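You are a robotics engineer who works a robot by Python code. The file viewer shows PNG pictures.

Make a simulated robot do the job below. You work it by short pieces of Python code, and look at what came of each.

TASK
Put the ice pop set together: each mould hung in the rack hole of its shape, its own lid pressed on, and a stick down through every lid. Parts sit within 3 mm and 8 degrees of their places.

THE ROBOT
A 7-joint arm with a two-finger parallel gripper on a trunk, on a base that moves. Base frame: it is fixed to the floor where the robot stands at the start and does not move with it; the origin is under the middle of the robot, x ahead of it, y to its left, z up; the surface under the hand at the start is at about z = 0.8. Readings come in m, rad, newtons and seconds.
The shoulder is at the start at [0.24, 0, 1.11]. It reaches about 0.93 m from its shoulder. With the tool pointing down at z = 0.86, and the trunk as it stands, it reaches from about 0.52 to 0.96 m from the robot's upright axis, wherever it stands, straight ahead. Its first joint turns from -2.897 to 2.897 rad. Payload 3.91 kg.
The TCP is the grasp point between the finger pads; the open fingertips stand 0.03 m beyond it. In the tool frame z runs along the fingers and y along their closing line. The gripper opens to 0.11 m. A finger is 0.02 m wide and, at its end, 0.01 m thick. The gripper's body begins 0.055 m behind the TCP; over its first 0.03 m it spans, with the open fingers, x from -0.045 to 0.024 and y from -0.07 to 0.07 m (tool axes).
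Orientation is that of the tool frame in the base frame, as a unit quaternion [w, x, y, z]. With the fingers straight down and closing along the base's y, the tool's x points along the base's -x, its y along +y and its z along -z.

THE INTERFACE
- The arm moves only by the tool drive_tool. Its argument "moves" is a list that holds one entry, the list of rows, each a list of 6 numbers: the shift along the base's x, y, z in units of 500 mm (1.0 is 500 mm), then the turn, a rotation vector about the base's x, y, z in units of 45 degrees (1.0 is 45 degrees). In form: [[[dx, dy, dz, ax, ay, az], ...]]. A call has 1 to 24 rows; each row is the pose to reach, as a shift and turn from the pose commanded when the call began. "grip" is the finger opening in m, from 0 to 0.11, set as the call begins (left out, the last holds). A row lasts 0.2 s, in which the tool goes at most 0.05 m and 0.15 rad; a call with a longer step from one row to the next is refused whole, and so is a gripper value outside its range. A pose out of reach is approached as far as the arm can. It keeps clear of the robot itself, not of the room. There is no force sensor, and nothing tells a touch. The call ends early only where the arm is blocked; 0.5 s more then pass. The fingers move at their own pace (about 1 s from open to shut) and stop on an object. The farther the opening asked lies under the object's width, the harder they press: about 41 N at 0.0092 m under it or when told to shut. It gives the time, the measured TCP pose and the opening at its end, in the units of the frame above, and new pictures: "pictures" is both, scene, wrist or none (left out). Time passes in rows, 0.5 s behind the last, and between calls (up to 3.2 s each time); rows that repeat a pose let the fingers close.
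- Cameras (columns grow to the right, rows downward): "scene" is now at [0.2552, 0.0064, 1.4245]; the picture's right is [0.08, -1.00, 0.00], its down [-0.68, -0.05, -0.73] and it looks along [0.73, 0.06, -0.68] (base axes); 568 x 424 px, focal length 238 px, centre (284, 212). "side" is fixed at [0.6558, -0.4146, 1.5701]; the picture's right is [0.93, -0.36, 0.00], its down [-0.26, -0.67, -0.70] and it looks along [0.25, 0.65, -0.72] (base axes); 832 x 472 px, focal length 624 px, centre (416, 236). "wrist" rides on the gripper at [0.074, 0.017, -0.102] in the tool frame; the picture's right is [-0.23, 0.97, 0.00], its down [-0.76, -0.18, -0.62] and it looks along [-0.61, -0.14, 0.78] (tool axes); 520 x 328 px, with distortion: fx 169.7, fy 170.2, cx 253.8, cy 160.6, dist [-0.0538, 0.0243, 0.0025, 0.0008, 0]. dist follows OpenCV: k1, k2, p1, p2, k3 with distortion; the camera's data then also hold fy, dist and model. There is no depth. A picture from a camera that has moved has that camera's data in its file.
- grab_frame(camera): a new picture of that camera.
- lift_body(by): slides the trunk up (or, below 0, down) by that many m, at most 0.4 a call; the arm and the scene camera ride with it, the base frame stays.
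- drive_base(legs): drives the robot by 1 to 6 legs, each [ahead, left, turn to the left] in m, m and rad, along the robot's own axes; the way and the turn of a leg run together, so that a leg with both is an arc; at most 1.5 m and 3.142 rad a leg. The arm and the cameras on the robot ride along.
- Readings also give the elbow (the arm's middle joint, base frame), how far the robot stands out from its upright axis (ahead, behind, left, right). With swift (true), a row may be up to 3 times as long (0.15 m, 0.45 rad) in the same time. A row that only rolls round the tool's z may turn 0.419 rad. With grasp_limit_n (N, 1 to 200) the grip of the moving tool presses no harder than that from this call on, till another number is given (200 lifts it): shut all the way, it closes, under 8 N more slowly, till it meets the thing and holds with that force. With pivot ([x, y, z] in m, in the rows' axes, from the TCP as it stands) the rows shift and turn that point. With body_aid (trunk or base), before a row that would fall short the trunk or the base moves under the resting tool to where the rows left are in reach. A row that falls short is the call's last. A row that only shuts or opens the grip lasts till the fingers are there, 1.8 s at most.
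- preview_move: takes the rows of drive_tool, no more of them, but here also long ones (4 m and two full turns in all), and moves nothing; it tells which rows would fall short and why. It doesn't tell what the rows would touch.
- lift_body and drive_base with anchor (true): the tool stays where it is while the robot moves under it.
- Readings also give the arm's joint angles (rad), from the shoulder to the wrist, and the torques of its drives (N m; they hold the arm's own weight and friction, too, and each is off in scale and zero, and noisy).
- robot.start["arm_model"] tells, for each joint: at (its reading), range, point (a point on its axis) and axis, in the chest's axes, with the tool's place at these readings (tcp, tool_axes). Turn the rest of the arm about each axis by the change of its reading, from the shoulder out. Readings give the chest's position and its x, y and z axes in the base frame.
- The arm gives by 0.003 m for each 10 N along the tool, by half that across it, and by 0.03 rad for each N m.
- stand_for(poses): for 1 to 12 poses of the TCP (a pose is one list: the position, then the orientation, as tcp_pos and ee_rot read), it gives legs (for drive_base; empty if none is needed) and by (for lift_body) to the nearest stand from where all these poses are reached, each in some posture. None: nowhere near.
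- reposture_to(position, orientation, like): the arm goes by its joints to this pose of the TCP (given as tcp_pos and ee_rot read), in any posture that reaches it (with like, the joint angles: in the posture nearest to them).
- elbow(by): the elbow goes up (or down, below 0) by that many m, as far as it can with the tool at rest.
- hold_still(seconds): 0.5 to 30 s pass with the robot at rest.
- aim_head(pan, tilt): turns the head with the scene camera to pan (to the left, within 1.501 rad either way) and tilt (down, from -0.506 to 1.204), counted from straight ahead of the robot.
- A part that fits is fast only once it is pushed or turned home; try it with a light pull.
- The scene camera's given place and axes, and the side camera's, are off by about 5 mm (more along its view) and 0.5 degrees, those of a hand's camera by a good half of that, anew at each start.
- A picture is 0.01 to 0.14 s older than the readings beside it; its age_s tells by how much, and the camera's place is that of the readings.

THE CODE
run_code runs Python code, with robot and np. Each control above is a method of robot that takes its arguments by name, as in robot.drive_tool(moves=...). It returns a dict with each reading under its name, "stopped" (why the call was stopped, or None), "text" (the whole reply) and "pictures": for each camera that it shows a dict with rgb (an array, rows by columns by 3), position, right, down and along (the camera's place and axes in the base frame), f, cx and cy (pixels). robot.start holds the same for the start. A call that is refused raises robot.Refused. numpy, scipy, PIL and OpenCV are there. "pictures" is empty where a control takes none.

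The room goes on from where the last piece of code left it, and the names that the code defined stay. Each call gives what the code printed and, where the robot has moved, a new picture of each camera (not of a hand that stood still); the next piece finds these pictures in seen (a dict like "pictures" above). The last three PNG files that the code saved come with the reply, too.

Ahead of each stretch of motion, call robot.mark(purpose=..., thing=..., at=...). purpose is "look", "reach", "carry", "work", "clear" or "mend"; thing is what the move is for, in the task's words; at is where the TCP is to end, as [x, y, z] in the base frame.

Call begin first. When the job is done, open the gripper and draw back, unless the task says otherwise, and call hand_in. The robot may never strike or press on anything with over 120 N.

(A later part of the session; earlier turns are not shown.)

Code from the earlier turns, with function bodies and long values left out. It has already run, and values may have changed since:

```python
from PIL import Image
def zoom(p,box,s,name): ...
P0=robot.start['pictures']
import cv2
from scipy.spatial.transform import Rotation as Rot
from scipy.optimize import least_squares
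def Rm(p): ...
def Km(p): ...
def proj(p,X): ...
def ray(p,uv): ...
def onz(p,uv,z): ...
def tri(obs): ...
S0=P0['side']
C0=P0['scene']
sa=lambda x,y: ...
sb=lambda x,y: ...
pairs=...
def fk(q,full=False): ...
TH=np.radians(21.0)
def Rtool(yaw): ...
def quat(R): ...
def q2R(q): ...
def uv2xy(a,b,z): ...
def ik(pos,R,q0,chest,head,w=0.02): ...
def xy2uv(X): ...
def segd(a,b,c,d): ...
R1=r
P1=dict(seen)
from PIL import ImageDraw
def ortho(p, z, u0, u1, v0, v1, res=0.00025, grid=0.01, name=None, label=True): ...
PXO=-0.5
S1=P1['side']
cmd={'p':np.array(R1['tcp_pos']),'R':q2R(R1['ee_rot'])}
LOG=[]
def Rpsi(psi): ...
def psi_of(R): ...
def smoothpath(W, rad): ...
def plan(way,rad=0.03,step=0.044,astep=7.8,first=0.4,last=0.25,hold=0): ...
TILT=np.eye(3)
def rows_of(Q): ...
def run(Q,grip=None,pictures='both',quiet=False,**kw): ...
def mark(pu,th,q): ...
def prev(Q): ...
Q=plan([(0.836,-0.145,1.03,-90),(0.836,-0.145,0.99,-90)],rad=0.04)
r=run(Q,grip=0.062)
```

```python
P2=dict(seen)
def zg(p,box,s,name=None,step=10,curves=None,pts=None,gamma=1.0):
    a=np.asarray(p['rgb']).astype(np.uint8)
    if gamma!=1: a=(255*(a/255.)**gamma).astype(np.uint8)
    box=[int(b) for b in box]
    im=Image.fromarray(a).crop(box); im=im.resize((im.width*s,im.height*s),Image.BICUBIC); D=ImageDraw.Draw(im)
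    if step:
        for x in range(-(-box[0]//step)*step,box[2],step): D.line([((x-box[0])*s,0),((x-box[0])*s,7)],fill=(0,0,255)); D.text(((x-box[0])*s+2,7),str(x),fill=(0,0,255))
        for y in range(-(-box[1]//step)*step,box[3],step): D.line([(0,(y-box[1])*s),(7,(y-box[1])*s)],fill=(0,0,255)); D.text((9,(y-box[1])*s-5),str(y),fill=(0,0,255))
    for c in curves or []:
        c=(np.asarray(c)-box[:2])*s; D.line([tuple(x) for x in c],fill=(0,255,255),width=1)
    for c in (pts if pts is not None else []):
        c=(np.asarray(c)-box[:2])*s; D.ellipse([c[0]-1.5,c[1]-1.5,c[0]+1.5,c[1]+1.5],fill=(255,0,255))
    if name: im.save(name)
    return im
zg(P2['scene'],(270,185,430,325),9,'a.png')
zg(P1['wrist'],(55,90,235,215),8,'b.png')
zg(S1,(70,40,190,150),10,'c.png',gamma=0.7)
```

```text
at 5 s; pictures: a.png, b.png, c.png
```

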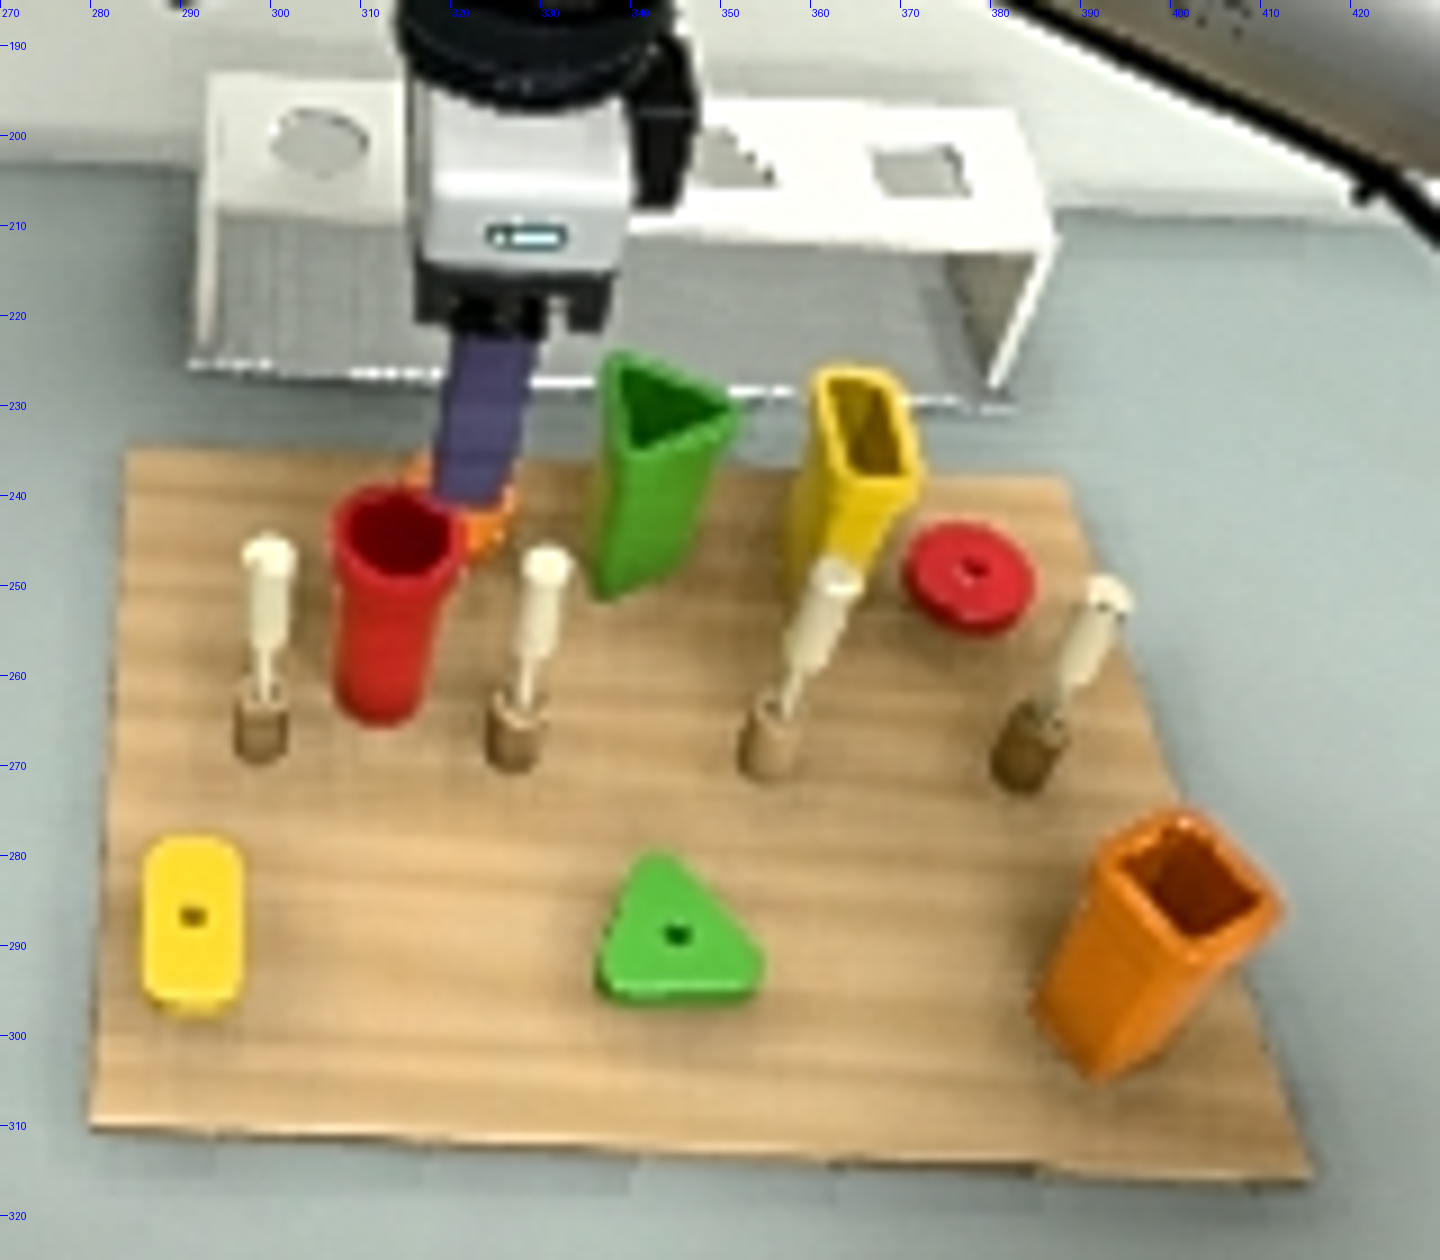

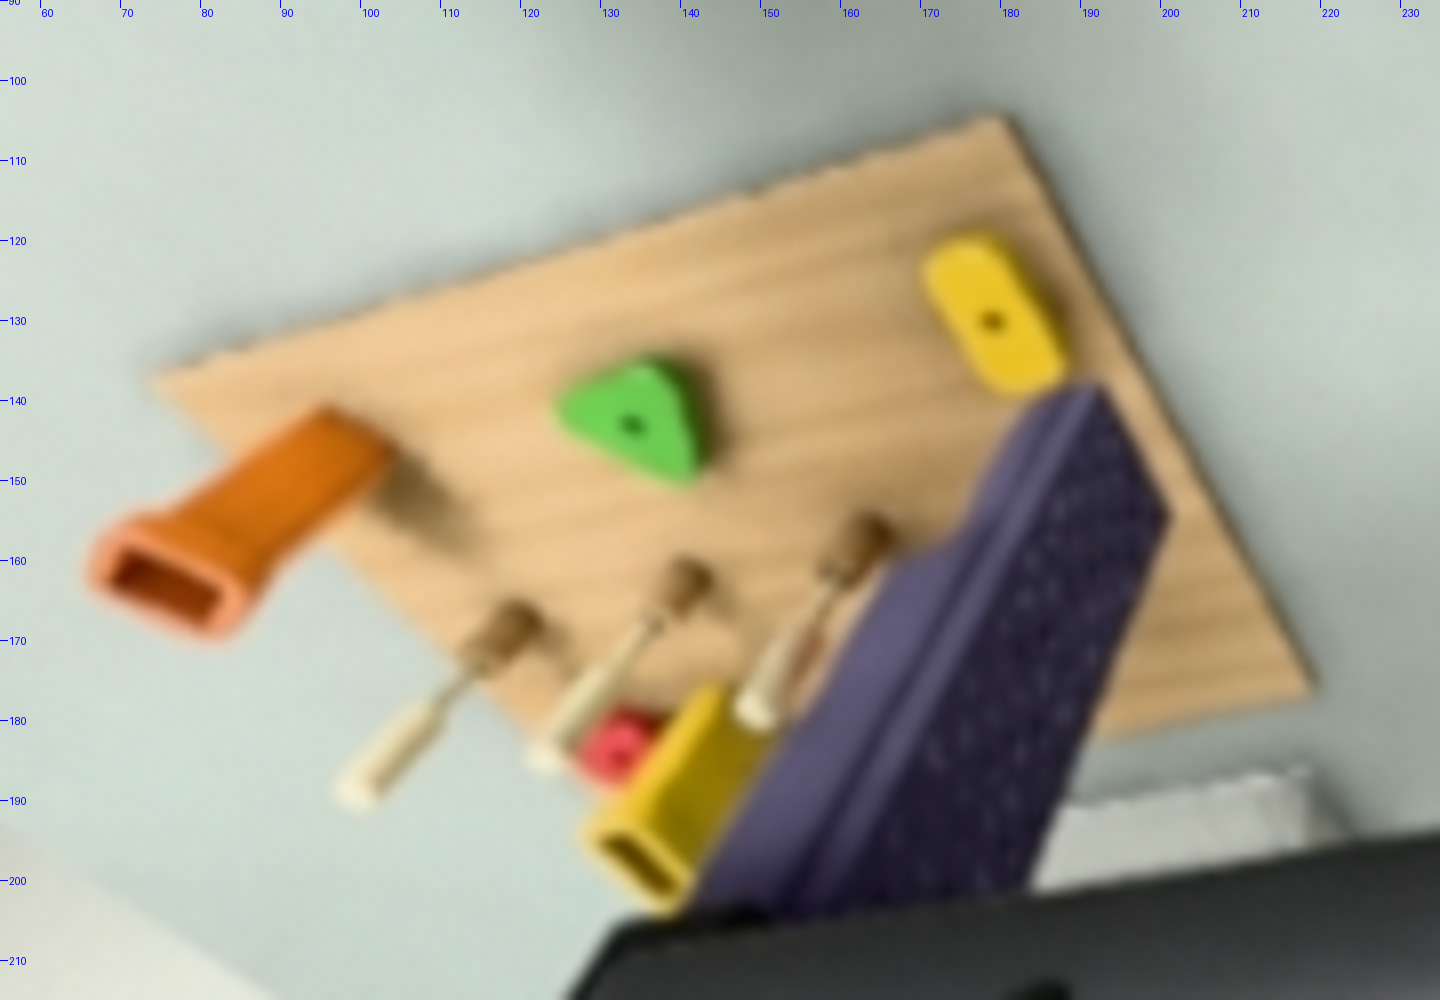

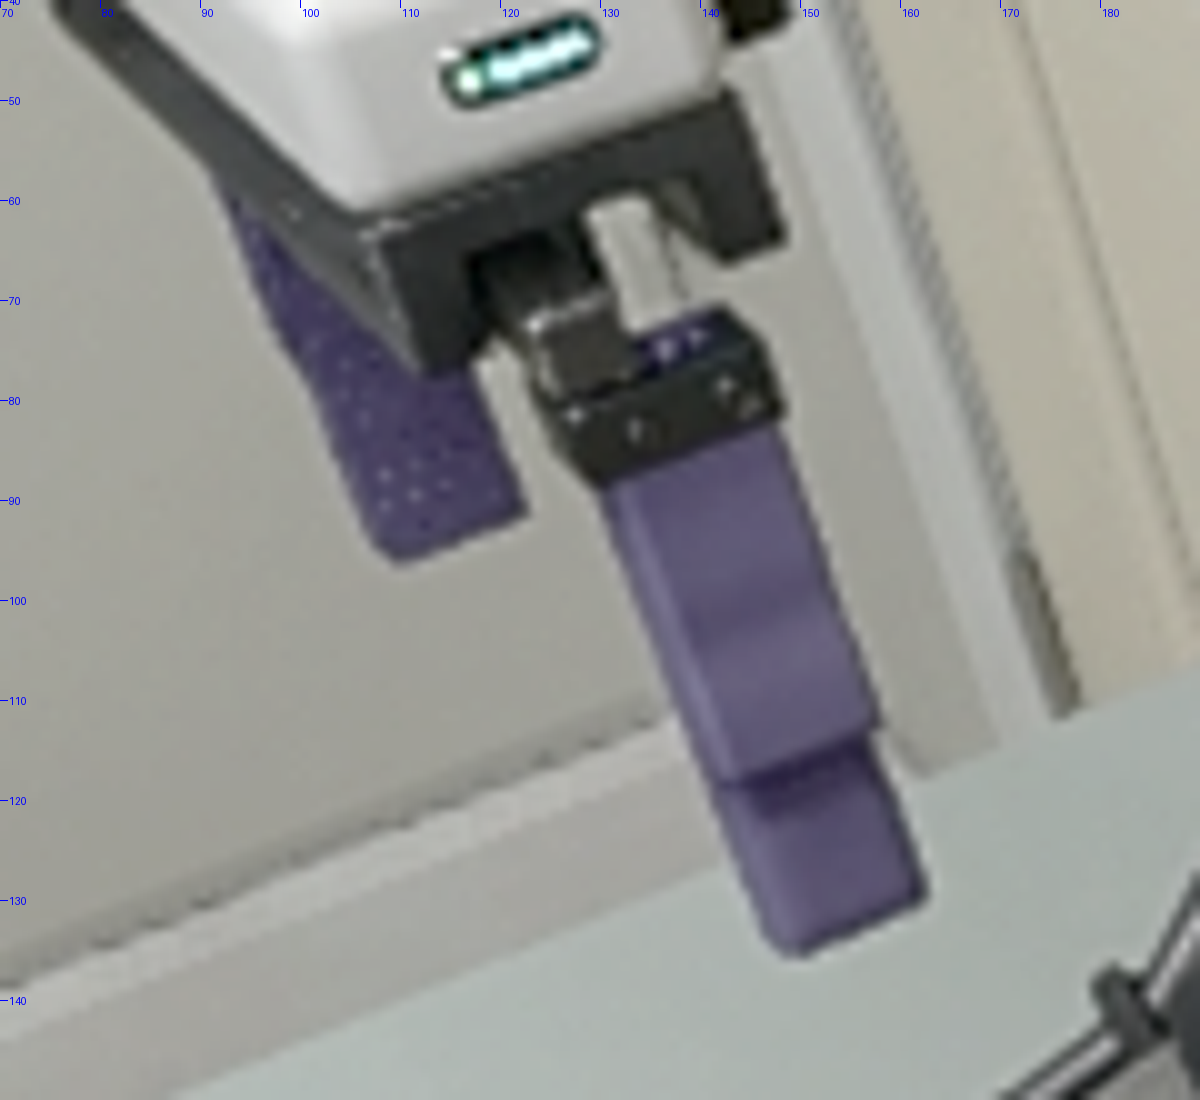

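```python
RZ=Rot.from_euler('z',TH).as_matrix()   # uv -> xy
PAR={}   # name -> [value, prior mean, prior sigma]
def addp(n,v,s): 
    v=np.atleast_1d(np.array(v,float)); PAR[n]=[v.copy(),v.copy(),np.ones_like(v)*s]
def vals(): return {k:v[0] for k,v in PAR.items()}
addp('side',np.zeros(6),[.004,.004,.008,.008,.008,.008]); addp('scene',np.zeros(6),[.004,.004,.008,.008,.008,.008]); addp('wrist',np.zeros(6),[.002,.002,.004,.005,.005,.005])
addp('sidef',0,0.003);addp('scenef',0,0.003);addp('wristf',0,0.003)
VIEWS={}
# wrist camera in the tool frame, from the readings
W0=P0['wrist']
def toolpose_from(r): return np.array(r['tcp_pos']),q2R(r['ee_rot'])
_a=[];_b=[]
for rr,pp in [(robot.start,P0['wrist']),(R1,P1['wrist']),(LOG[0]['r'],P2['wrist'])]:
    t,R=toolpose_from(rr); _a.append(R.T@(pp['position']-t)); _b.append(Rot.from_matrix(Rm(pp)@R).as_rotvec())
print(np.array(_a),np.array(_b))
CT=np.mean(_a,0); CR=Rot.from_rotvec(np.mean(_b,0)).as_matrix()
def addview(n,kind,p,r=None,pose=None):
    # pose: name of the shared reading-noise parameter
    VIEWS[n]=dict(kind=kind,p=p,pose=pose,img=np.asarray(p['rgb']).astype(np.float32))
    if kind=='scene' and 'n_'+n not in PAR: addp('n_'+n,np.zeros(6),[.0007]*3+[.002]*3)
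POSES={}
def addpose(n,r,wp):
    t,R=toolpose_from(r); R=Rm(wp).T@CR
    POSES[n]=(RZ.T@t,RZ.T@R,r['gripper_width']); addp('p_'+n,np.zeros(6),[.0006]*3+[.002]*3)
def rv2R(v): return cv2.Rodrigues(np.asarray(v,float))[0]
def tool(n,V):
    t,R,w=POSES[n]; d=V['p_'+n]; return t+d[:3],rv2R(d[3:])@R
def cam(n,V):
    w=VIEWS[n]; p=w['p']; k=w['kind']
    if k=='wrist':
        t,R=tool(w['pose'],V); C=t+R@CT; M=CR@R.T
    else:
        C=RZ.T@p['position']; M=Rm(p)@RZ
        if k=='scene': d=V['n_'+n]; C=C+d[:3]; M=M@rv2R(d[3:]).T
    d=V[k]; C=C+M.T@d[:3]; M=rv2R(d[3:])@M; s=1+V[k+'f'][0]
    return C,M,p['f']*s,p.get('fy',p['f'])*s,p['cx'],p['cy'],p.get('dist')
def pj(c,X):
    C,M,fx,fy,cx,cy,ds=c; q=(np.atleast_2d(X)-C)@M.T; x=q[:,0]/q[:,2]; y=q[:,1]/q[:,2]
    if ds is not None:
        k1,k2,p1,p2,k3=ds; r2=x*x+y*y; k=1+k1*r2+k2*r2*r2
        x,y=x*k+2*p1*x*y+p2*(r2+2*x*x), y*k+p1*(r2+2*y*y)+2*p2*x*y
    return np.c_[fx*x+cx,fy*y+cy]
def unpj(c,uv,z):
    C,M,fx,fy,cx,cy,ds=c; uv=np.atleast_2d(np.asarray(uv,float))
    n=(uv-[cx,cy])/[fx,fy] if ds is None else cv2.undistortPointsIter(uv.reshape(-1,1,2),np.array([[fx,0,cx],[0,fy,cy],[0,0,1.]]),np.array(ds),None,None,(3,50,1e-9)).reshape(-1,2)
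    d=np.c_[n,np.ones(len(n))]@M; return C+d*((z-C[2])/d[:,2])[:,None]
addpose('0',robot.start,P0['wrist']);addpose('1',R1,P1['wrist']);addpose('2',LOG[0]['r'],P2['wrist'])
addview('S0','side',S0);addview('S1','side',S1,pose='1');addview('C0','scene',C0,pose='0');addview('C2','scene',P2['scene'],pose='2')
addview('W0','wrist',P0['wrist'],pose='0');addview('W1','wrist',P1['wrist'],pose='1');addview('W2','wrist',P2['wrist'],pose='2')
Z=lambda x0,y0,s:(lambda x,y:np.array([x0+x/s,y0+y/s]))
zc2=Z(270,185,9);zw1=Z(55,90,8);zw2=Z(60,0,4);zw0=Z(80,80,4);zs1=Z(70,40,10);zc0=Z(20,130,7)
PO=[] # view, func, px, sigma
zgrp={'ylid':'zl','glid':'zl','rlid':'zl','olid':'zl','st1':'zs','st2':'zs','st3':'zs','st4':'zs','rm':'zm','om':'zm','ym':'zm','bNL':'zb','bFL':'zb','bFR':'zb','bNR':'zb','rkFL':'zr','rkNL':'zr','rkNR':'zr','rkFR':'zr'}
for g,z in dict(zl=.834,zs=.915,zm=.901,zb=.812,zr=.894).items(): addp(g,z,0.1)
def ptf(k): return lambda V:np.r_[V['x_'+k],V[zgrp[k]]]
for k,(a,b) in pairs.items():
    if k in zgrp:
        addp('x_'+k,xy2uv(tri([(S0,np.array(sa(*a))),(C0,np.array(sb(*b)))])[0])[:2],1.0)
        s=0.6 if k[0] in 'b' or k[:2]=='rk' else 0.3
        PO+=[('S0',ptf(k),np.array(sa(*a)),s),('C0',ptf(k),np.array(sb(*b)),s)]
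addp('x_olid',[0.906,-0.169],1.);addp('x_bNR',[0.69,-0.41],1.)
PO.append(('S0',ptf('olid'),np.array(sa(688,453)),.3))
for k,a in dict(ylid=(193,916),glid=(678,935),rlid=(975,569),st1=(269,553),st2=(548,564),st3=(838,580),st4=(1108,594),rm=(398,534),om=(1187,881),ym=(867,428),bNL=(89,1130),bFL=(126,449),bFR=(1066,477),bNR=(1313,1183),rkFL=(208,72),rkFR=(1015,108)).items(): PO.append(('C2',ptf(k),zc2(*a),0.5 if k[0]=='b' or k[:2]=='rk' else 0.3))
for k,a in dict(ylid=(992,321),glid=(633,425),rlid=(621,757),om=(165,587),bNL=(1003,113),bFL=(1316,692),bNR=(150,382),st2=(755,713),st3=(546,758),st4=(355,796)).items(): PO.append(('W1',ptf(k),zw1(*a),0.5))
for k,a in dict(ylid=(465,221),olid=(978,349),st1=(664,259),st2=(756,541),st3=(814,724),rm=(788,377),bNL=(304,178)).items(): PO.append(('W2',ptf(k),zw2(*a),0.3))
for k,a in dict(ylid=(701,302),glid=(557,387),bNL=(686,213)).items(): PO.append(('W0',ptf(k),zw0(*a),0.4))
addp('fing',[0.01,0.0,0.03,0.0],[0.0005,0.0005,0.0007,0.0005])
def ff(pose,sx,sy):
    def f(V):
        t,R=tool(pose,V); g=V['fing']; return t+R@np.array([sx*g[0]+g[3],sy*(POSES[pose][2]/2+g[1]),g[2]])
    return f
PO+=[('W0',ff('0',1,-1),zw0(451,231),.5),('W0',ff('0',-1,-1),zw0(486,297),.4),('W0',ff('0',1,1),zw0(962,120),.5),('W0',ff('0',-1,1),zw0(962,201),.4),
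('W2',ff('2',1,-1),zw2(634,529),.5),('W2',ff('2',-1,-1),zw2(660,596),.6),('W2',ff('2',1,1),zw2(921,464),.5),
('S1',ff('1',1,1),zs1(398,567),.6),('S1',ff('1',-1,1),zs1(530,516),.5),('C0',ff('0',1,1),zc0(757,845),.7),('C0',ff('0',-1,1),zc0(798,785),.7)]
def solve(resf,free=None,verbose=True,loss='soft_l1'):
    free=free or list(PAR); sz=[len(PAR[k][0]) for k in free]; ix=np.r_[0,np.cumsum(sz)]
    x0=np.concatenate([PAR[k][0] for k in free]); mu=np.concatenate([PAR[k][1] for k in free]); sg=np.concatenate([PAR[k][2] for k in free])
    V=vals()
    def f(x):
        for i,k in enumerate(free): V[k]=x[ix[i]:ix[i+1]]
        r=resf(V); r=np.sign(r)*np.sqrt(2*2.25*np.log1p(r*r/(2*2.25))) if loss else r
        return np.r_[r,(x-mu)/sg]
    s=least_squares(lambda y:f(x0+y*1e-3),np.zeros_like(x0),diff_step=None,method='lm',max_nfev=40*len(x0),xtol=1e-5,ftol=1e-6)
    x=x0+s.x*1e-3; sd=np.sqrt(np.diag(np.linalg.pinv(s.jac.T@s.jac)))*1e-3
    for i,k in enumerate(free): PAR[k][0]=x[ix[i]:ix[i+1]].copy(); SD[k]=sd[ix[i]:ix[i+1]]
    if verbose: print('cost',2*s.cost,'n',len(s.fun)-len(x))
SD={}
def res_pts(V,L=None):
    cs={}; out=[]
    for n,f,px,s in (PO if L is None else L):
        if n not in cs: cs[n]=cam(n,V)
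        out.append((pj(cs[n],f(V))[0]-px)/s)
    return np.concatenate(out)
solve(res_pts)
def show(*ks):
    for k in ks or PAR: print(k,(PAR[k][0]*1000).round(1),'+-',(SD.get(k,0*PAR[k][0])*1000).round(1))
show()
rr=res_pts(vals()).reshape(-1,2)
for (n,f,px,s),e in zip(PO,rr):
    if np.abs(e).max()>1.8: print(n,px,e*s)
```

```text
[[ 0.0742  0.0163 -0.1018]
 [ 0.0739  0.0173 -0.1025]
 [ 0.0734  0.0175 -0.1025]] [[ 0.4815  0.6007 -1.7248]
 [ 0.4813  0.6026 -1.7237]
 [ 0.4795  0.6044 -1.7236]]
cost 47.105663625114005 n 164
side [-1.   0.5  2.7 -1.4  1.7 -1.3] +- [2.7 2.6 3.4 2.8 3.  2. ]
scene [-4.  -0.8  8.4 11.1  3.6 -2.7] +- [2.2 1.8 2.3 2.9 3.3 2.7]
wrist [-2.1 -0.4  2.   4.  -1.4 -5.4] +- [0.5 0.7 1.2 2.4 2.4 2.1]
sidef [0.] +- [2.8]
scenef [1.6] +- [2.7]
wristf [0.5] +- [2.7]
p_0 [-0.  -0.3 -0.2 -0.6 -0.3  0.2] +- [0.6 0.5 0.6 1.8 1.8 1.9]
p_1 [-0.2  0.2 -0.1  1.1  0.   0.6] +- [0.5 0.6 0.5 1.7 1.8 1.7]
p_2 [ 0.2 -0.1  0.4 -0.4 -0.2 -1. ] +- [0.6 0.6 0.5 1.9 1.9 1.7]
n_C0 [-0.1  0.1  0.1  0.7  0.5 -0.5] +- [0.7 0.7 0.7 1.7 1.6 1.6]
n_C2 [ 0.2  0.  -0.1 -0.2 -0.   0.5] +- [0.7 0.7 0.7 1.7 1.6 1.7]
zl [824.1] +- [1.5]
zs [904.7] +- [1.3]
zm [889.5] +- [1.4]
zb [803.5] +- [1.6]
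zr [881.9] +- [2.1]
x_ylid [742.8 -75.4] +- [0.7 0.7]
x_glid [ 748.  -220.7] +- [0.8 1. ]
x_rlid [ 894.3 -338.8] +- [1.1 1.4]
x_st1 [819.1 -93.6] +- [0.6 0.8]
x_st2 [ 821.5 -176.6] +- [0.7 0.9]
x_st3 [ 823. -262.] +- [0.8 1.1]
x_st4 [ 823.  -341.2] +- [0.9 1.3]
x_rm [ 841.8 -133.8] +- [0.7 0.8]
x_om [ 737.6 -346.3] +- [0.9 1.2]
x_ym [ 897.9 -287.3] +- [1.  1.3]
x_bNL [685.2 -49.5] +- [0.8 0.8]
x_bFL [945.  -40.4] +- [1.4 1.3]
x_bFR [ 955.1 -389.7] +- [1.6 1.7]
x_rkFL [1075.   -64.6] +- [2.3 1.7]
x_rkNL [998.1 -66.1] +- [2.  1.7]
x_rkNR [ 998.1 -372.4] +- [2.  1.8]
x_rkFR [1075.1 -375.1] +- [2.2 1.8]
x_olid [ 911.2 -159.8] +- [1. 1.]
x_bNR [ 696.9 -398.2] +- [1.5 1.9]
fing [ 9.5  0.4 29.9  0. ] +- [0.2 0.3 0.7 0.5]
C0 [319.7778 213.5556] [0.0696 0.612 ]
at 5 s; pictures: none, as the robot has not moved
```

```python
from scipy.ndimage import map_coordinates
def outline(kind,d,off=0.0,n=48):
    # returns points (n,2) and normals; d: round [R]; rect [a,b,rc]; sq [a,rc]; tri [ri,rc] (apex along +x)
    if kind=='round':
        a=np.arange(n)*2*np.pi/n; N=np.c_[np.cos(a),np.sin(a)]; return N*(d[0]+off),N
    if kind=='tri': rc=d[1]; k=3; an=np.radians([0,120,240]); core=2*(d[0]-rc)*np.c_[np.cos(an),np.sin(an)]; a0=-np.pi/3
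    else:
        a,b,rc=(d[0],d[1],d[2]) if kind=='rect' else (d[0],d[0],d[1]); k=4; core=np.array([[1,1],[-1,1],[-1,-1],[1,-1]])*[a-rc,b-rc]; a0=0
    m=n//k; na=max(3,m//3); ns=m-na; P=[];N=[]
    for i in range(k):
        a=a0+2*np.pi/k*(i+np.linspace(0,1,na)); nn=np.c_[np.cos(a),np.sin(a)]; P.append(core[i]+nn*(rc+off));N.append(nn)
        t=np.linspace(0,1,ns+2)[1:-1,None]; P.append(core[i]*(1-t)+core[(i+1)%k]*t+nn[-1]*(rc+off));N.append(np.repeat(nn[-1:],ns,0))
    return np.concatenate(P),np.concatenate(N)
def place(P,N,T,z):
    t,R=T; return np.c_[P,np.full(len(P),z)]@R.T+t, np.c_[N,np.zeros(len(N))]@R.T
def Tflat(x,z): c,s=np.cos(x[2]),np.sin(x[2]); return np.array([x[0],x[1],z]),np.array([[c,-s,0],[s,c,0],[0,0,1.]])
KIND=dict(r='round',y='rect',g='tri',o='sq')
D0=dict(r=[.0208],y=[.027,.015,.008],g=[.0185,.008],o=[.0192,.008])
for c in 'rygo': addp('d_'+c,D0[c],0.003)
addp('o_cav',-.006,.003);addp('o_body',-.004,.003);addp('o_hole',-.0025,.003);addp('o_lid',0,.003);addp('hc',.014,.005);addp('hl',.01,.005);addp('r_lh',.004,.002)
V=vals()
for c,x in dict(r=[*V['x_rm'],0],y=[*V['x_ym'],0],g=[.9005,-.2205,np.radians(32)],o=[*V['x_om'],np.radians(-28)]).items(): addp('m_'+c,x,[.01,.01,.3])
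for c,x in dict(r=[*V['x_rlid'],0],y=[*V['x_ylid'],0.03],g=[*V['x_glid'],0.06],o=[*V['x_olid'],np.radians(-35)]).items(): addp('l_'+c,x,[.01,.01,.3])
addp('rack',[1.0365,-.2195,0.003],[.01,.01,.05]);addp('pitch',.075,.003)
def Thole(c,V):
    t,R=Tflat(V['rack'],V['zr'][0]); i='rygo'.index(c); t=t+R@[0,(1.5-i)*V['pitch'][0],0]
    if c=='y': R=R@np.array([[0,-1,0],[1,0,0],[0,0,1.]])
    return t,R
Tm=lambda c:(lambda V:Tflat(V['m_'+c],V['zm'][0]))
Tl=lambda c:(lambda V:Tflat(V['l_'+c],V['zl'][0]))
Th=lambda c:(lambda V:Thole(c,V))
def gv(V,x): return x(V) if callable(x) else (V[x][0] if isinstance(x,str) else x)
def curve(c,Tf,off=0.,dz=0.,n=48):
    def f(V):
        P,N=outline(KIND[c],V['d_'+c],gv(V,off),n); return place(P,N,Tf(V),-gv(V,dz))
    return f
def circ(Tf,rad,dz=0.,n=16):
    def f(V):
        P,N=outline('round',[gv(V,rad)],0,n); return place(P,N,Tf(V),-gv(V,dz))
    return f
def drawm(view,fs,box,s,name=None,gamma=1.0,pts=None):
    V=vals(); c=cam(view,V); cs=[]
    for f in fs: q=pj(c,f(V)[0]); cs.append(np.r_[q,q[:1]])
    return zg(VIEWS[view]['p'],box,s,name,curves=cs,gamma=gamma,pts=pts)
hm=lambda V:V['zm'][0]-V['zb'][0]
def mould_curves(c,T=None): T=T or Tm(c); return [curve(c,T),curve(c,T,'o_cav'),curve(c,T,0,'hc'),curve(c,T,'o_body',hm)]
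def lid_curves(c,T=None): T=T or Tl(c); return [curve(c,T,'o_lid'),curve(c,T,'o_lid','hl'),circ(T,'r_lh')]
allc=lambda:sum([mould_curves(c)+lid_curves(c)+[curve(c,Th(c),'o_hole')] for c in 'rygo'],[])
drawm('S0',allc(),(285,235,535,450),6,'a.png')
drawm('S0',allc(),(425,165,625,320),7,'b.png')
drawm('W2',allc(),(140,0,490,200),5,'c.png')
```

```text
at 5 s; pictures: a.png, b.png, c.png
```

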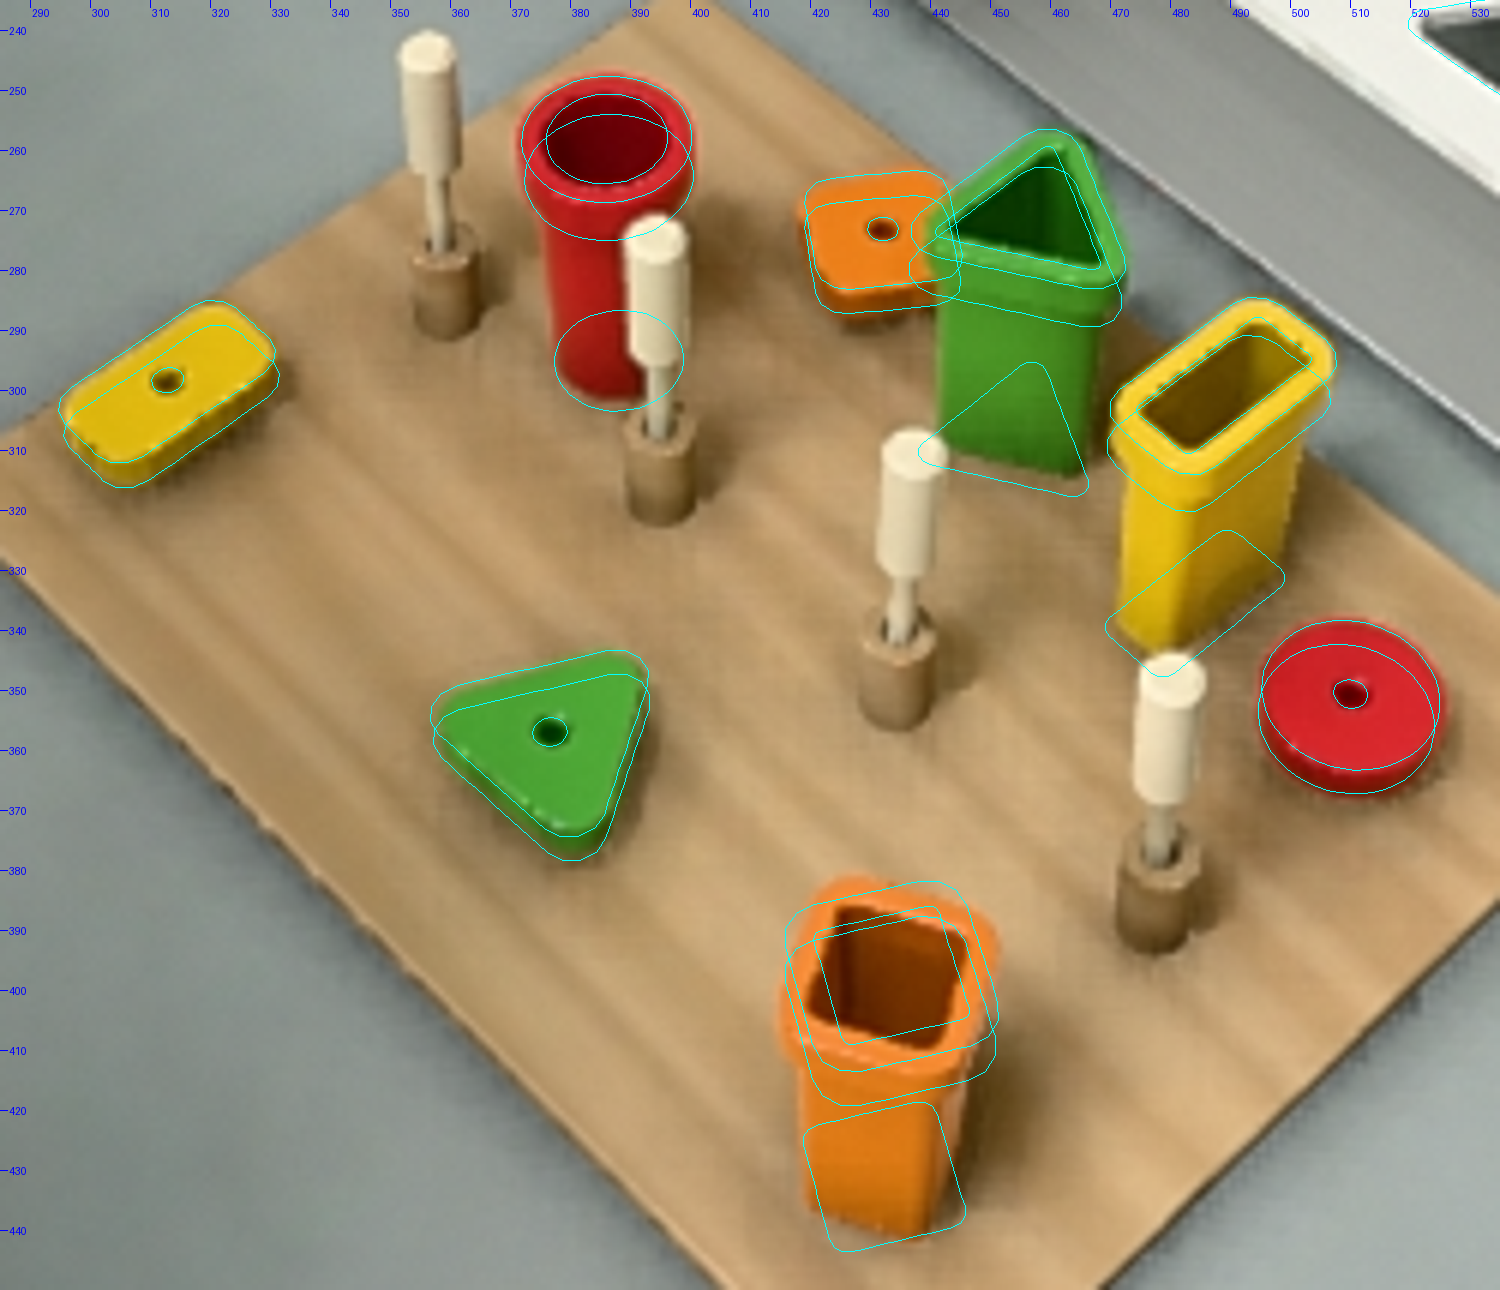

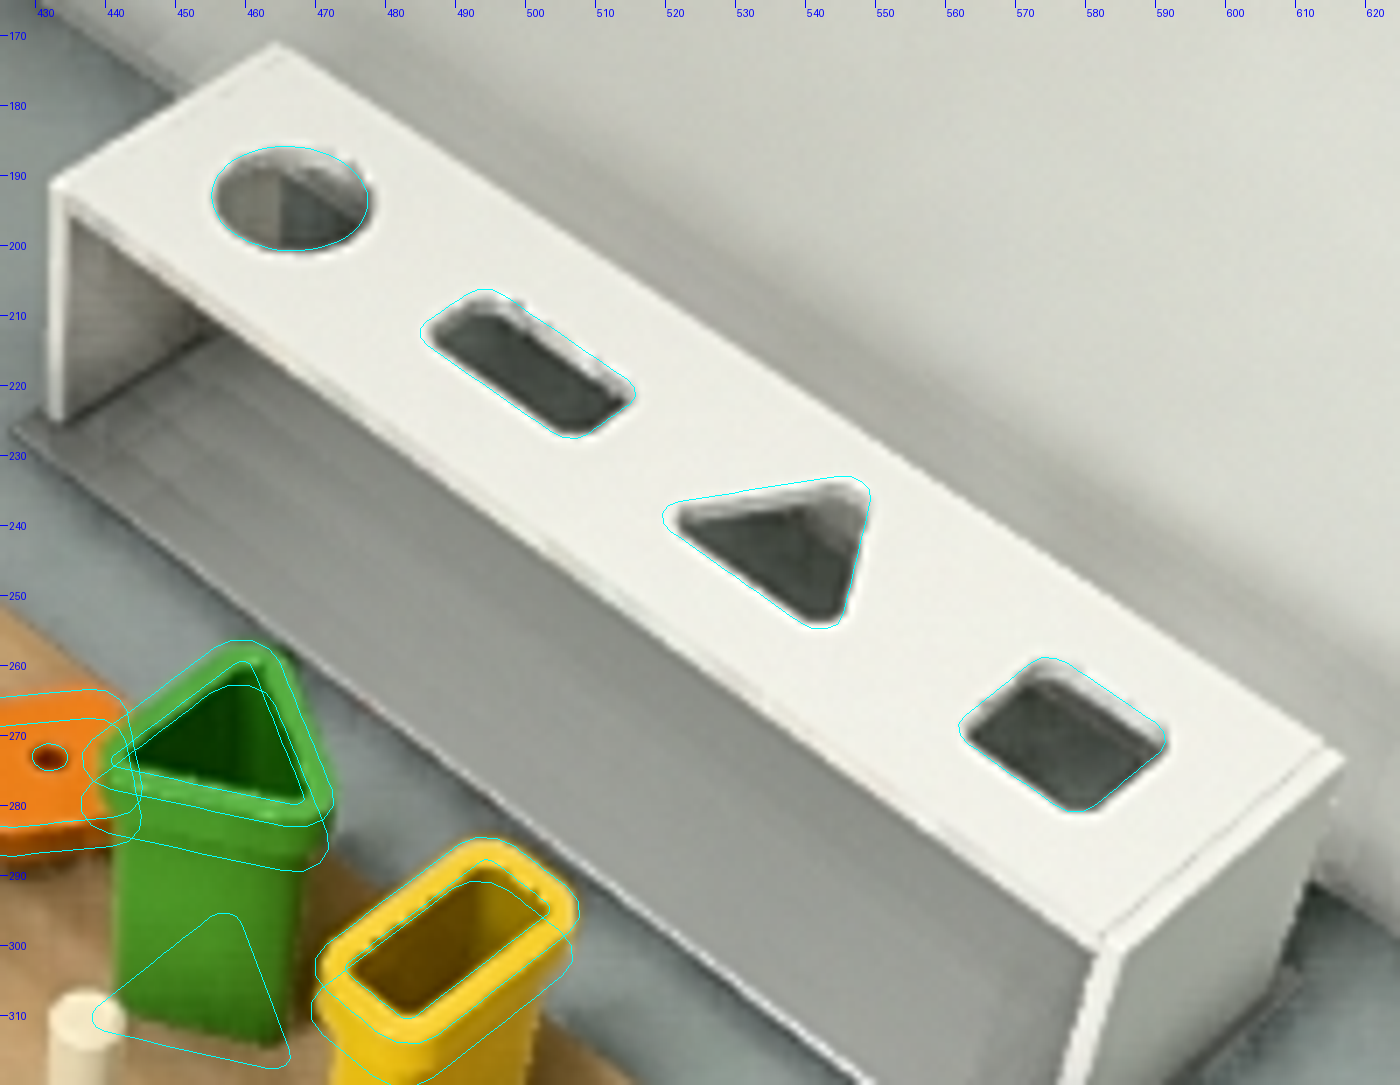

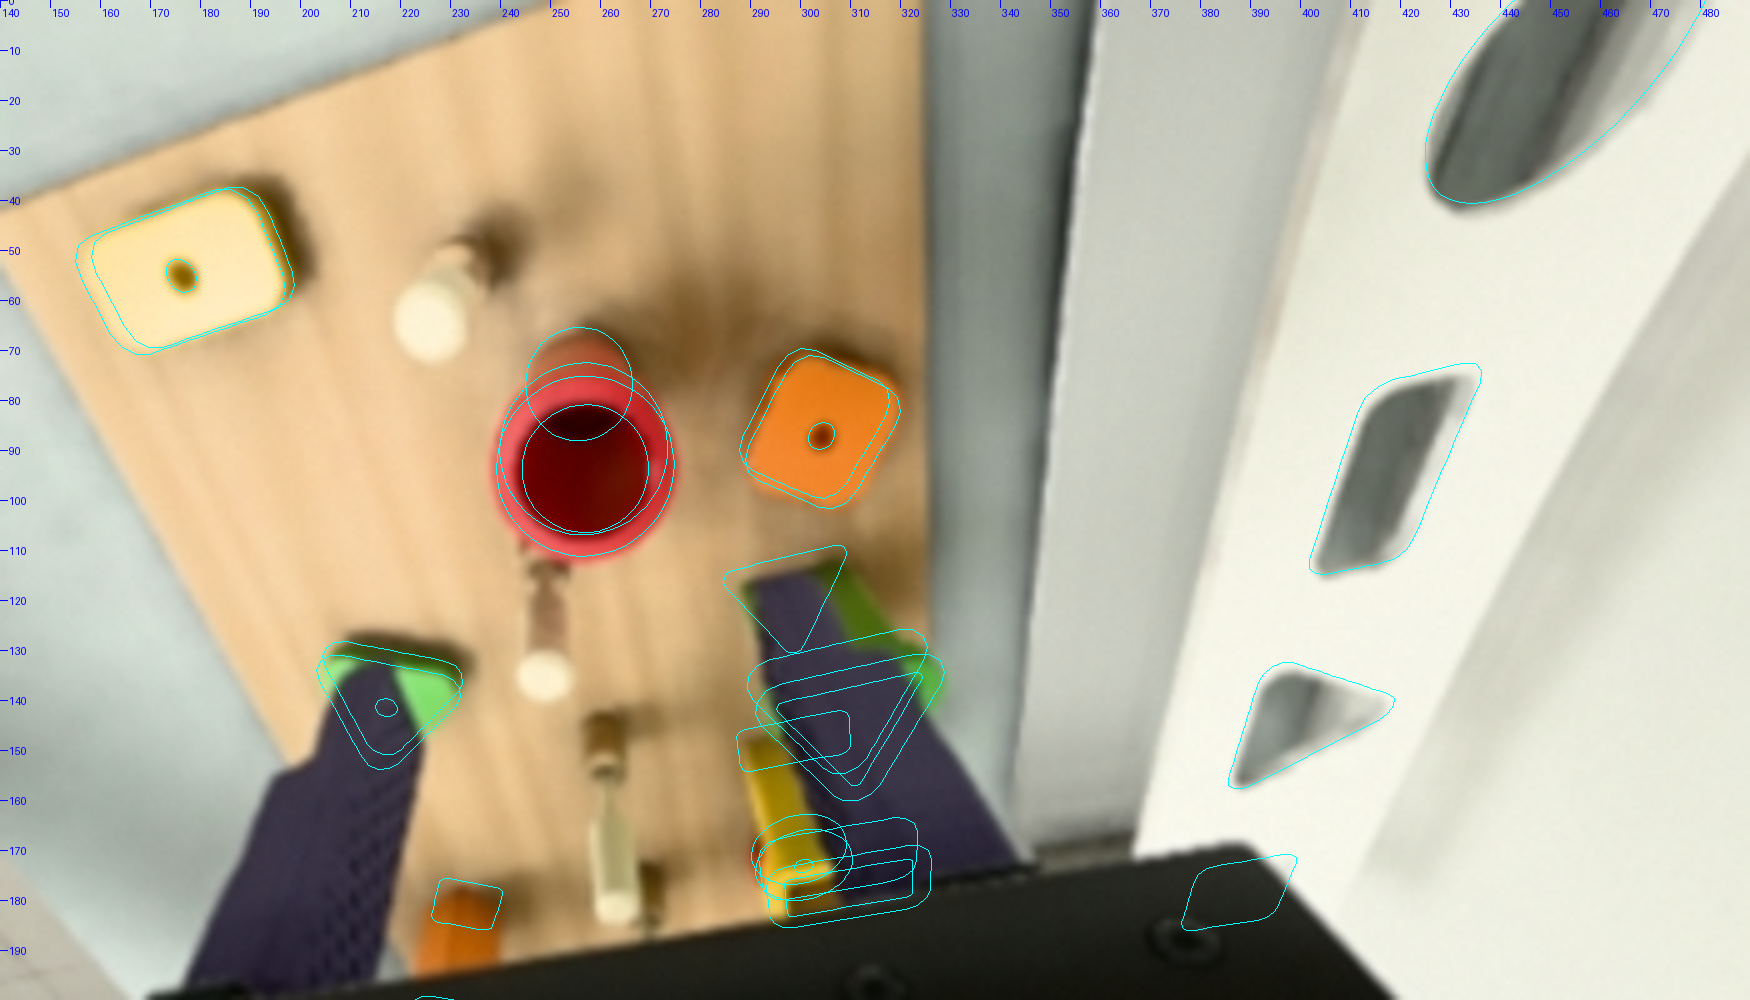

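```python
PAR['m_o'][0][2]=PAR['m_o'][1][2]=np.radians(28)
PAR['d_g'][0][:]=[.018,.010];PAR['d_y'][0][:]=[.0265,.015,.009];PAR['d_o'][0][:]=[.0192,.009]
addp('o_bot',-.006,.003)
def fingermask(view,V=None):
    # pixels covered by fingers and body in a wrist view
    V=V or vals(); w=VIEWS[view]; c=cam(view,V); t,R=tool(w['pose'],V); g=POSES[w['pose']][2]/2
    m=np.zeros(w['img'].shape[:2],np.uint8)
    boxes=[(-.0105,.0105,s*(g-.0003),s*(g+.0105),.005,.0305) for s in(1,-1)]+[(-.0105,.0105,s*(g-.0003),s*(g+.017),-.055,.01) for s in (1,-1)]+[(-.024,.0245,-.056,.056,-.1,-.054)]
    for b in boxes:
        X=np.array([[x,y,z] for x in np.linspace(b[0],b[1],3) for y in np.linspace(b[2],b[3],7) for z in np.linspace(b[4],b[5],4)])@R.T+t
        cv2.fillConvexPoly(m,cv2.convexHull((pj(c,X)-.5).round().astype(np.int32)),1)
    return cv2.dilate(m,np.ones((3,3),np.uint8))
ES=[]  # edge specs
def spec(view,f,side='all',sig=0.5,excl=(),pol=0,tag='',thr=8,cosm=0.15,fm=True): 
    s=dict(view=view,f=f,side=side,sig=sig,excl=excl,pol=pol,tag=tag,thr=thr,cosm=cosm,fm=fm); ES.append(s); return s
def measure(s,Rr=2.0,V=None):
    V=V or vals(); view=s['view']; c=cam(view,V); w=VIEWS[view]; img=w['img']; X,N=s['f'](V)
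    q=pj(c,X)
    if 'tan' in s: T=s['tan'](V)
    else: T=np.cross(N,[0,0,1.])
    tt=pj(c,X+T*1e-4)-q; tt/=np.linalg.norm(tt,axis=1)[:,None]; n=np.c_[tt[:,1],-tt[:,0]]
    n*=np.sign(np.sum(n*(pj(c,X+N*1e-4)-q),1)+1e-12)[:,None]
    d=c[0]-X; d[:,2]=0; cs=np.sum(d*N,1)/np.linalg.norm(d,axis=1)
    ok={'all':cs<9,'far':cs<-s['cosm'],'near':cs>s['cosm']}[s['side']]
    H,Wd=img.shape[:2]; ok&=(q[:,0]>3)&(q[:,1]>3)&(q[:,0]<Wd-3)&(q[:,1]<H-3)
    for e in s['excl']:
        ok&=~(e(q) if callable(e) else ((q[:,0]>e[0])&(q[:,0]<e[2])&(q[:,1]>e[1])&(q[:,1]<e[3])))
    if w['kind']=='wrist' and s['fm']:
        if 'fm' not in w: w['fm']=fingermask(view)
        for o in (-1,0,1.5):
            qq=q+n*o; ok&=w['fm'][np.clip(qq[:,1].astype(int),0,H-1),np.clip(qq[:,0].astype(int),0,Wd-1)]==0
    ts=np.arange(-Rr-0.75,Rr+0.76,0.125)
    if 'sp' not in w:
        from scipy.ndimage import spline_filter
        w['sp']=[spline_filter(img[...,k].astype(float),3) for k in range(3)]
    prof=0
    for o in(-.6,0,.6):
        pp=q[:,None]+n[:,None]*ts[None,:,None]+tt[:,None]*o-0.5
        prof=prof+np.stack([map_coordinates(w['sp'][k],[pp[...,1],pp[...,0]],order=3,prefilter=False,mode='nearest') for k in range(3)],-1)/3
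    g=(prof[:,8:]-prof[:,:-8]); tg=ts[4:-4]
    G=np.linalg.norm(g,axis=2)/np.sqrt(3)
    if s['pol']: G=np.maximum(0,g.mean(2)*s['pol'])
    i=np.argmax(G*np.exp(-0.5*(tg/(1.3*Rr))**2),1)
    for _ in range(6):
        i=np.clip(i,1,len(tg)-2); a=np.arange(len(i)); i=i+np.argmax(np.c_[G[a,i-1],G[a,i],G[a,i+1]],1)-1
    ok&=(i>0)&(i<len(tg)-1); i=np.clip(i,1,len(tg)-2); ok&=G[a,i]>s['thr']
    den=G[a,i-1]-2*G[a,i]+G[a,i+1]; off=tg[i]+np.clip(0.5*(G[a,i-1]-G[a,i+1])/np.where(np.abs(den)<1e-9,-1,den),-1,1)*0.125
    s['ok']=ok; s['n']=n[ok]; s['q']=(q+n*off[:,None])[ok]
    sp=np.linalg.norm(q-np.roll(q,1,0),axis=1); sp=np.minimum(sp,np.roll(sp,-1))
    s['w']=np.sqrt(np.clip(sp/2.5,0.1,1))[ok]/s['sig']
def res_edges(V,L=None):
    cs={}; out=[np.zeros(0)]
    for s in (ES if L is None else L):
        if not s['ok'].any(): continue
        n=s['view']
        if n not in cs: cs[n]=cam(n,V)
        out.append(np.sum((pj(cs[n],s['f'](V)[0][s['ok']])-s['q'])*s['n'],1)*s['w'])
    return np.concatenate(out)
def edgepts(view,L=None): return np.concatenate([s['q'] for s in (L or ES) if s['view']==view and 'q' in s])
for vw in ['S0','C2','W2']:
    for c in 'rygo':
        if vw=='W2' and c!='r': continue
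        ex={'S0':[(387,269,401,305),(472,342,488,352)],'C2':[(316,220,330,243),(358,245,368,260)],'W2':[]}[vw]
        spec(vw,curve(c,Tm(c),'o_cav'),'all',pol=1,excl=ex,tag='cav'+c)
        spec(vw,curve(c,Tm(c)),'far',excl=ex,tag='top'+c)
        if vw=='S0':
            spec(vw,curve(c,Tm(c),'o_bot',hm),'near',excl=ex,sig=.8,tag='bot'+c)
    for c in 'rygo':
        if (vw=='W2' and c in 'rg') or (vw=='C2' and c=='o'): continue
        ex={'S0':[(438,255,450,295)],'C2':[],'W2':[]}[vw]
        spec(vw,curve(c,Tl(c),'o_lid'),'far',excl=ex,tag='ltop'+c)
        if vw=='S0': spec(vw,curve(c,Tl(c),'o_lid'),'near',excl=ex,pol=-1,sig=.8,tag='ltop'+c)
        spec(vw,circ(Tl(c),'r_lh'),'all',pol=1,tag='lh'+c)
    for c in 'rygo':
        if (vw=='W2' and c=='o') or (vw=='C2' and c in 'yg'): continue
        spec(vw,curve(c,Th(c),'o_hole'),'near',pol=1,tag='hole'+c)
        if vw=='S0': spec(vw,curve(c,Th(c),'o_hole'),'far',pol=1,tag='holef'+c,sig=1.5,thr=4)
# rack top outline
addp('rk',[.0385,.155],.003)
def rackedge(V):
    a,b=V['rk']; t=np.linspace(-1,1,22)[1:-1]; t2=np.linspace(-1,1,7)[1:-1]
    P=np.r_[np.c_[a+0*t,b*t],np.c_[a*t2,b+0*t2],np.c_[-a+0*t,b*t],np.c_[a*t2,-b+0*t2]]; N=np.r_[[[1,0]]*20,[[0,1]]*5,[[-1,0]]*20,[[0,-1]]*5]
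    return place(P,N,Tflat(V['rack'],V['zr'][0]),0)
spec('S0',rackedge,'far',pol=-1,tag='rk');spec('W2',rackedge,'far',pol=-1,tag='rk',thr=4)
import time
t0=time.time()
for Rr in (2.0,1.5):
    for s in ES: measure(s,Rr)
    solve(lambda V:np.r_[res_pts(V),res_edges(V)]); print(time.time()-t0)
show(*[k for k in PAR if k[:2] not in('x_','n_')])
allc=lambda:sum([mould_curves(c)[:3]+[curve(c,Tm(c),'o_bot',hm)]+lid_curves(c)+[curve(c,Th(c),'o_hole')] for c in 'rygo'],[])
drawm('S0',allc(),(285,235,535,450),6,'a.png',pts=edgepts('S0'))
drawm('S0',allc(),(425,165,625,320),7,'b.png',pts=edgepts('S0'))
drawm('W2',allc(),(140,0,490,200),5,'c.png',pts=edgepts('W2'))
```

```text
cost 331.99990275935806 n 1537
20.449015140533447
cost 243.11952593650676 n 1568
28.8828284740448
side [-0.1  2.3  3.5 -3.5  2.7 -1.6] +- [2.1 2.  3.2 2.  2.4 1.7]
scene [-5.3 -0.1  8.3  9.7  1.5 -2.5] +- [1.9 1.6 2.1 2.4 2.9 2.4]
wrist [-1.8 -0.6  1.9  5.2 -0.1 -4.4] +- [0.4 0.6 1.1 2.  2.  1.9]
sidef [0.] +- [2.8]
scenef [0.9] +- [2.6]
wristf [0.8] +- [2.3]
p_0 [-0.  -0.2 -0.2 -0.5 -0.5  0.3] +- [0.6 0.5 0.6 1.8 1.8 1.8]
p_1 [-0.2  0.2 -0.1  1.5  0.5  0.2] +- [0.5 0.6 0.5 1.6 1.8 1.6]
p_2 [ 0.2 -0.1  0.4 -0.9  0.8 -0.6] +- [0.6 0.5 0.5 1.8 1.7 1.6]
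zl [824.4] +- [1.4]
zs [905.2] +- [1.2]
zm [890.2] +- [1.2]
zb [805.1] +- [1.5]
zr [882.7] +- [1.3]
fing [ 9.5  0.4 29.8  0. ] +- [0.2 0.3 0.7 0.5]
d_r [21.7] +- [0.2]
d_y [26.6 14.8 10.2] +- [0.2 0.1 0.6]
d_g [18.   8.9] +- [0.1 0.3]
d_o [19.7  9.8] +- [0.1 0.5]
o_cav [-5.9] +- [0.1]
o_body [-4.] +- [3.]
o_hole [-2.9] +- [0.2]
o_lid [-0.1] +- [0.1]
hc [14.] +- [5.]
hl [10.] +- [5.]
r_lh [3.6] +- [0.1]
m_r [ 841.  -134.3  -32.1] +- [  0.6   0.8 231.3]
m_y [ 897.6 -287.7   -4.4] +- [ 0.8  1.1 12.9]
m_g [ 902.  -221.7  555.8] +- [ 0.8  1.  12.5]
m_o [ 736.9 -346.4  526.3] +- [ 0.8  1.1 14.6]
l_r [ 894.2 -339.2   23.7] +- [ 0.9  1.3 78.5]
l_y [742.9 -76.   37.7] +- [ 0.6  0.7 15.9]
l_g [ 748.2 -221.   112.6] +- [ 0.7  0.9 18.3]
l_o [ 910.8 -160.2 -470.6] +- [ 0.8  0.9 29.1]
rack [1036.4 -220.6    1.2] +- [1.1 1.2 2.8]
pitch [74.9] +- [0.3]
o_bot [-6.9] +- [0.4]
rk [ 38.3 155.7] +- [0.3 0.7]
at 5 s; pictures: a.png, b.png, c.png
```

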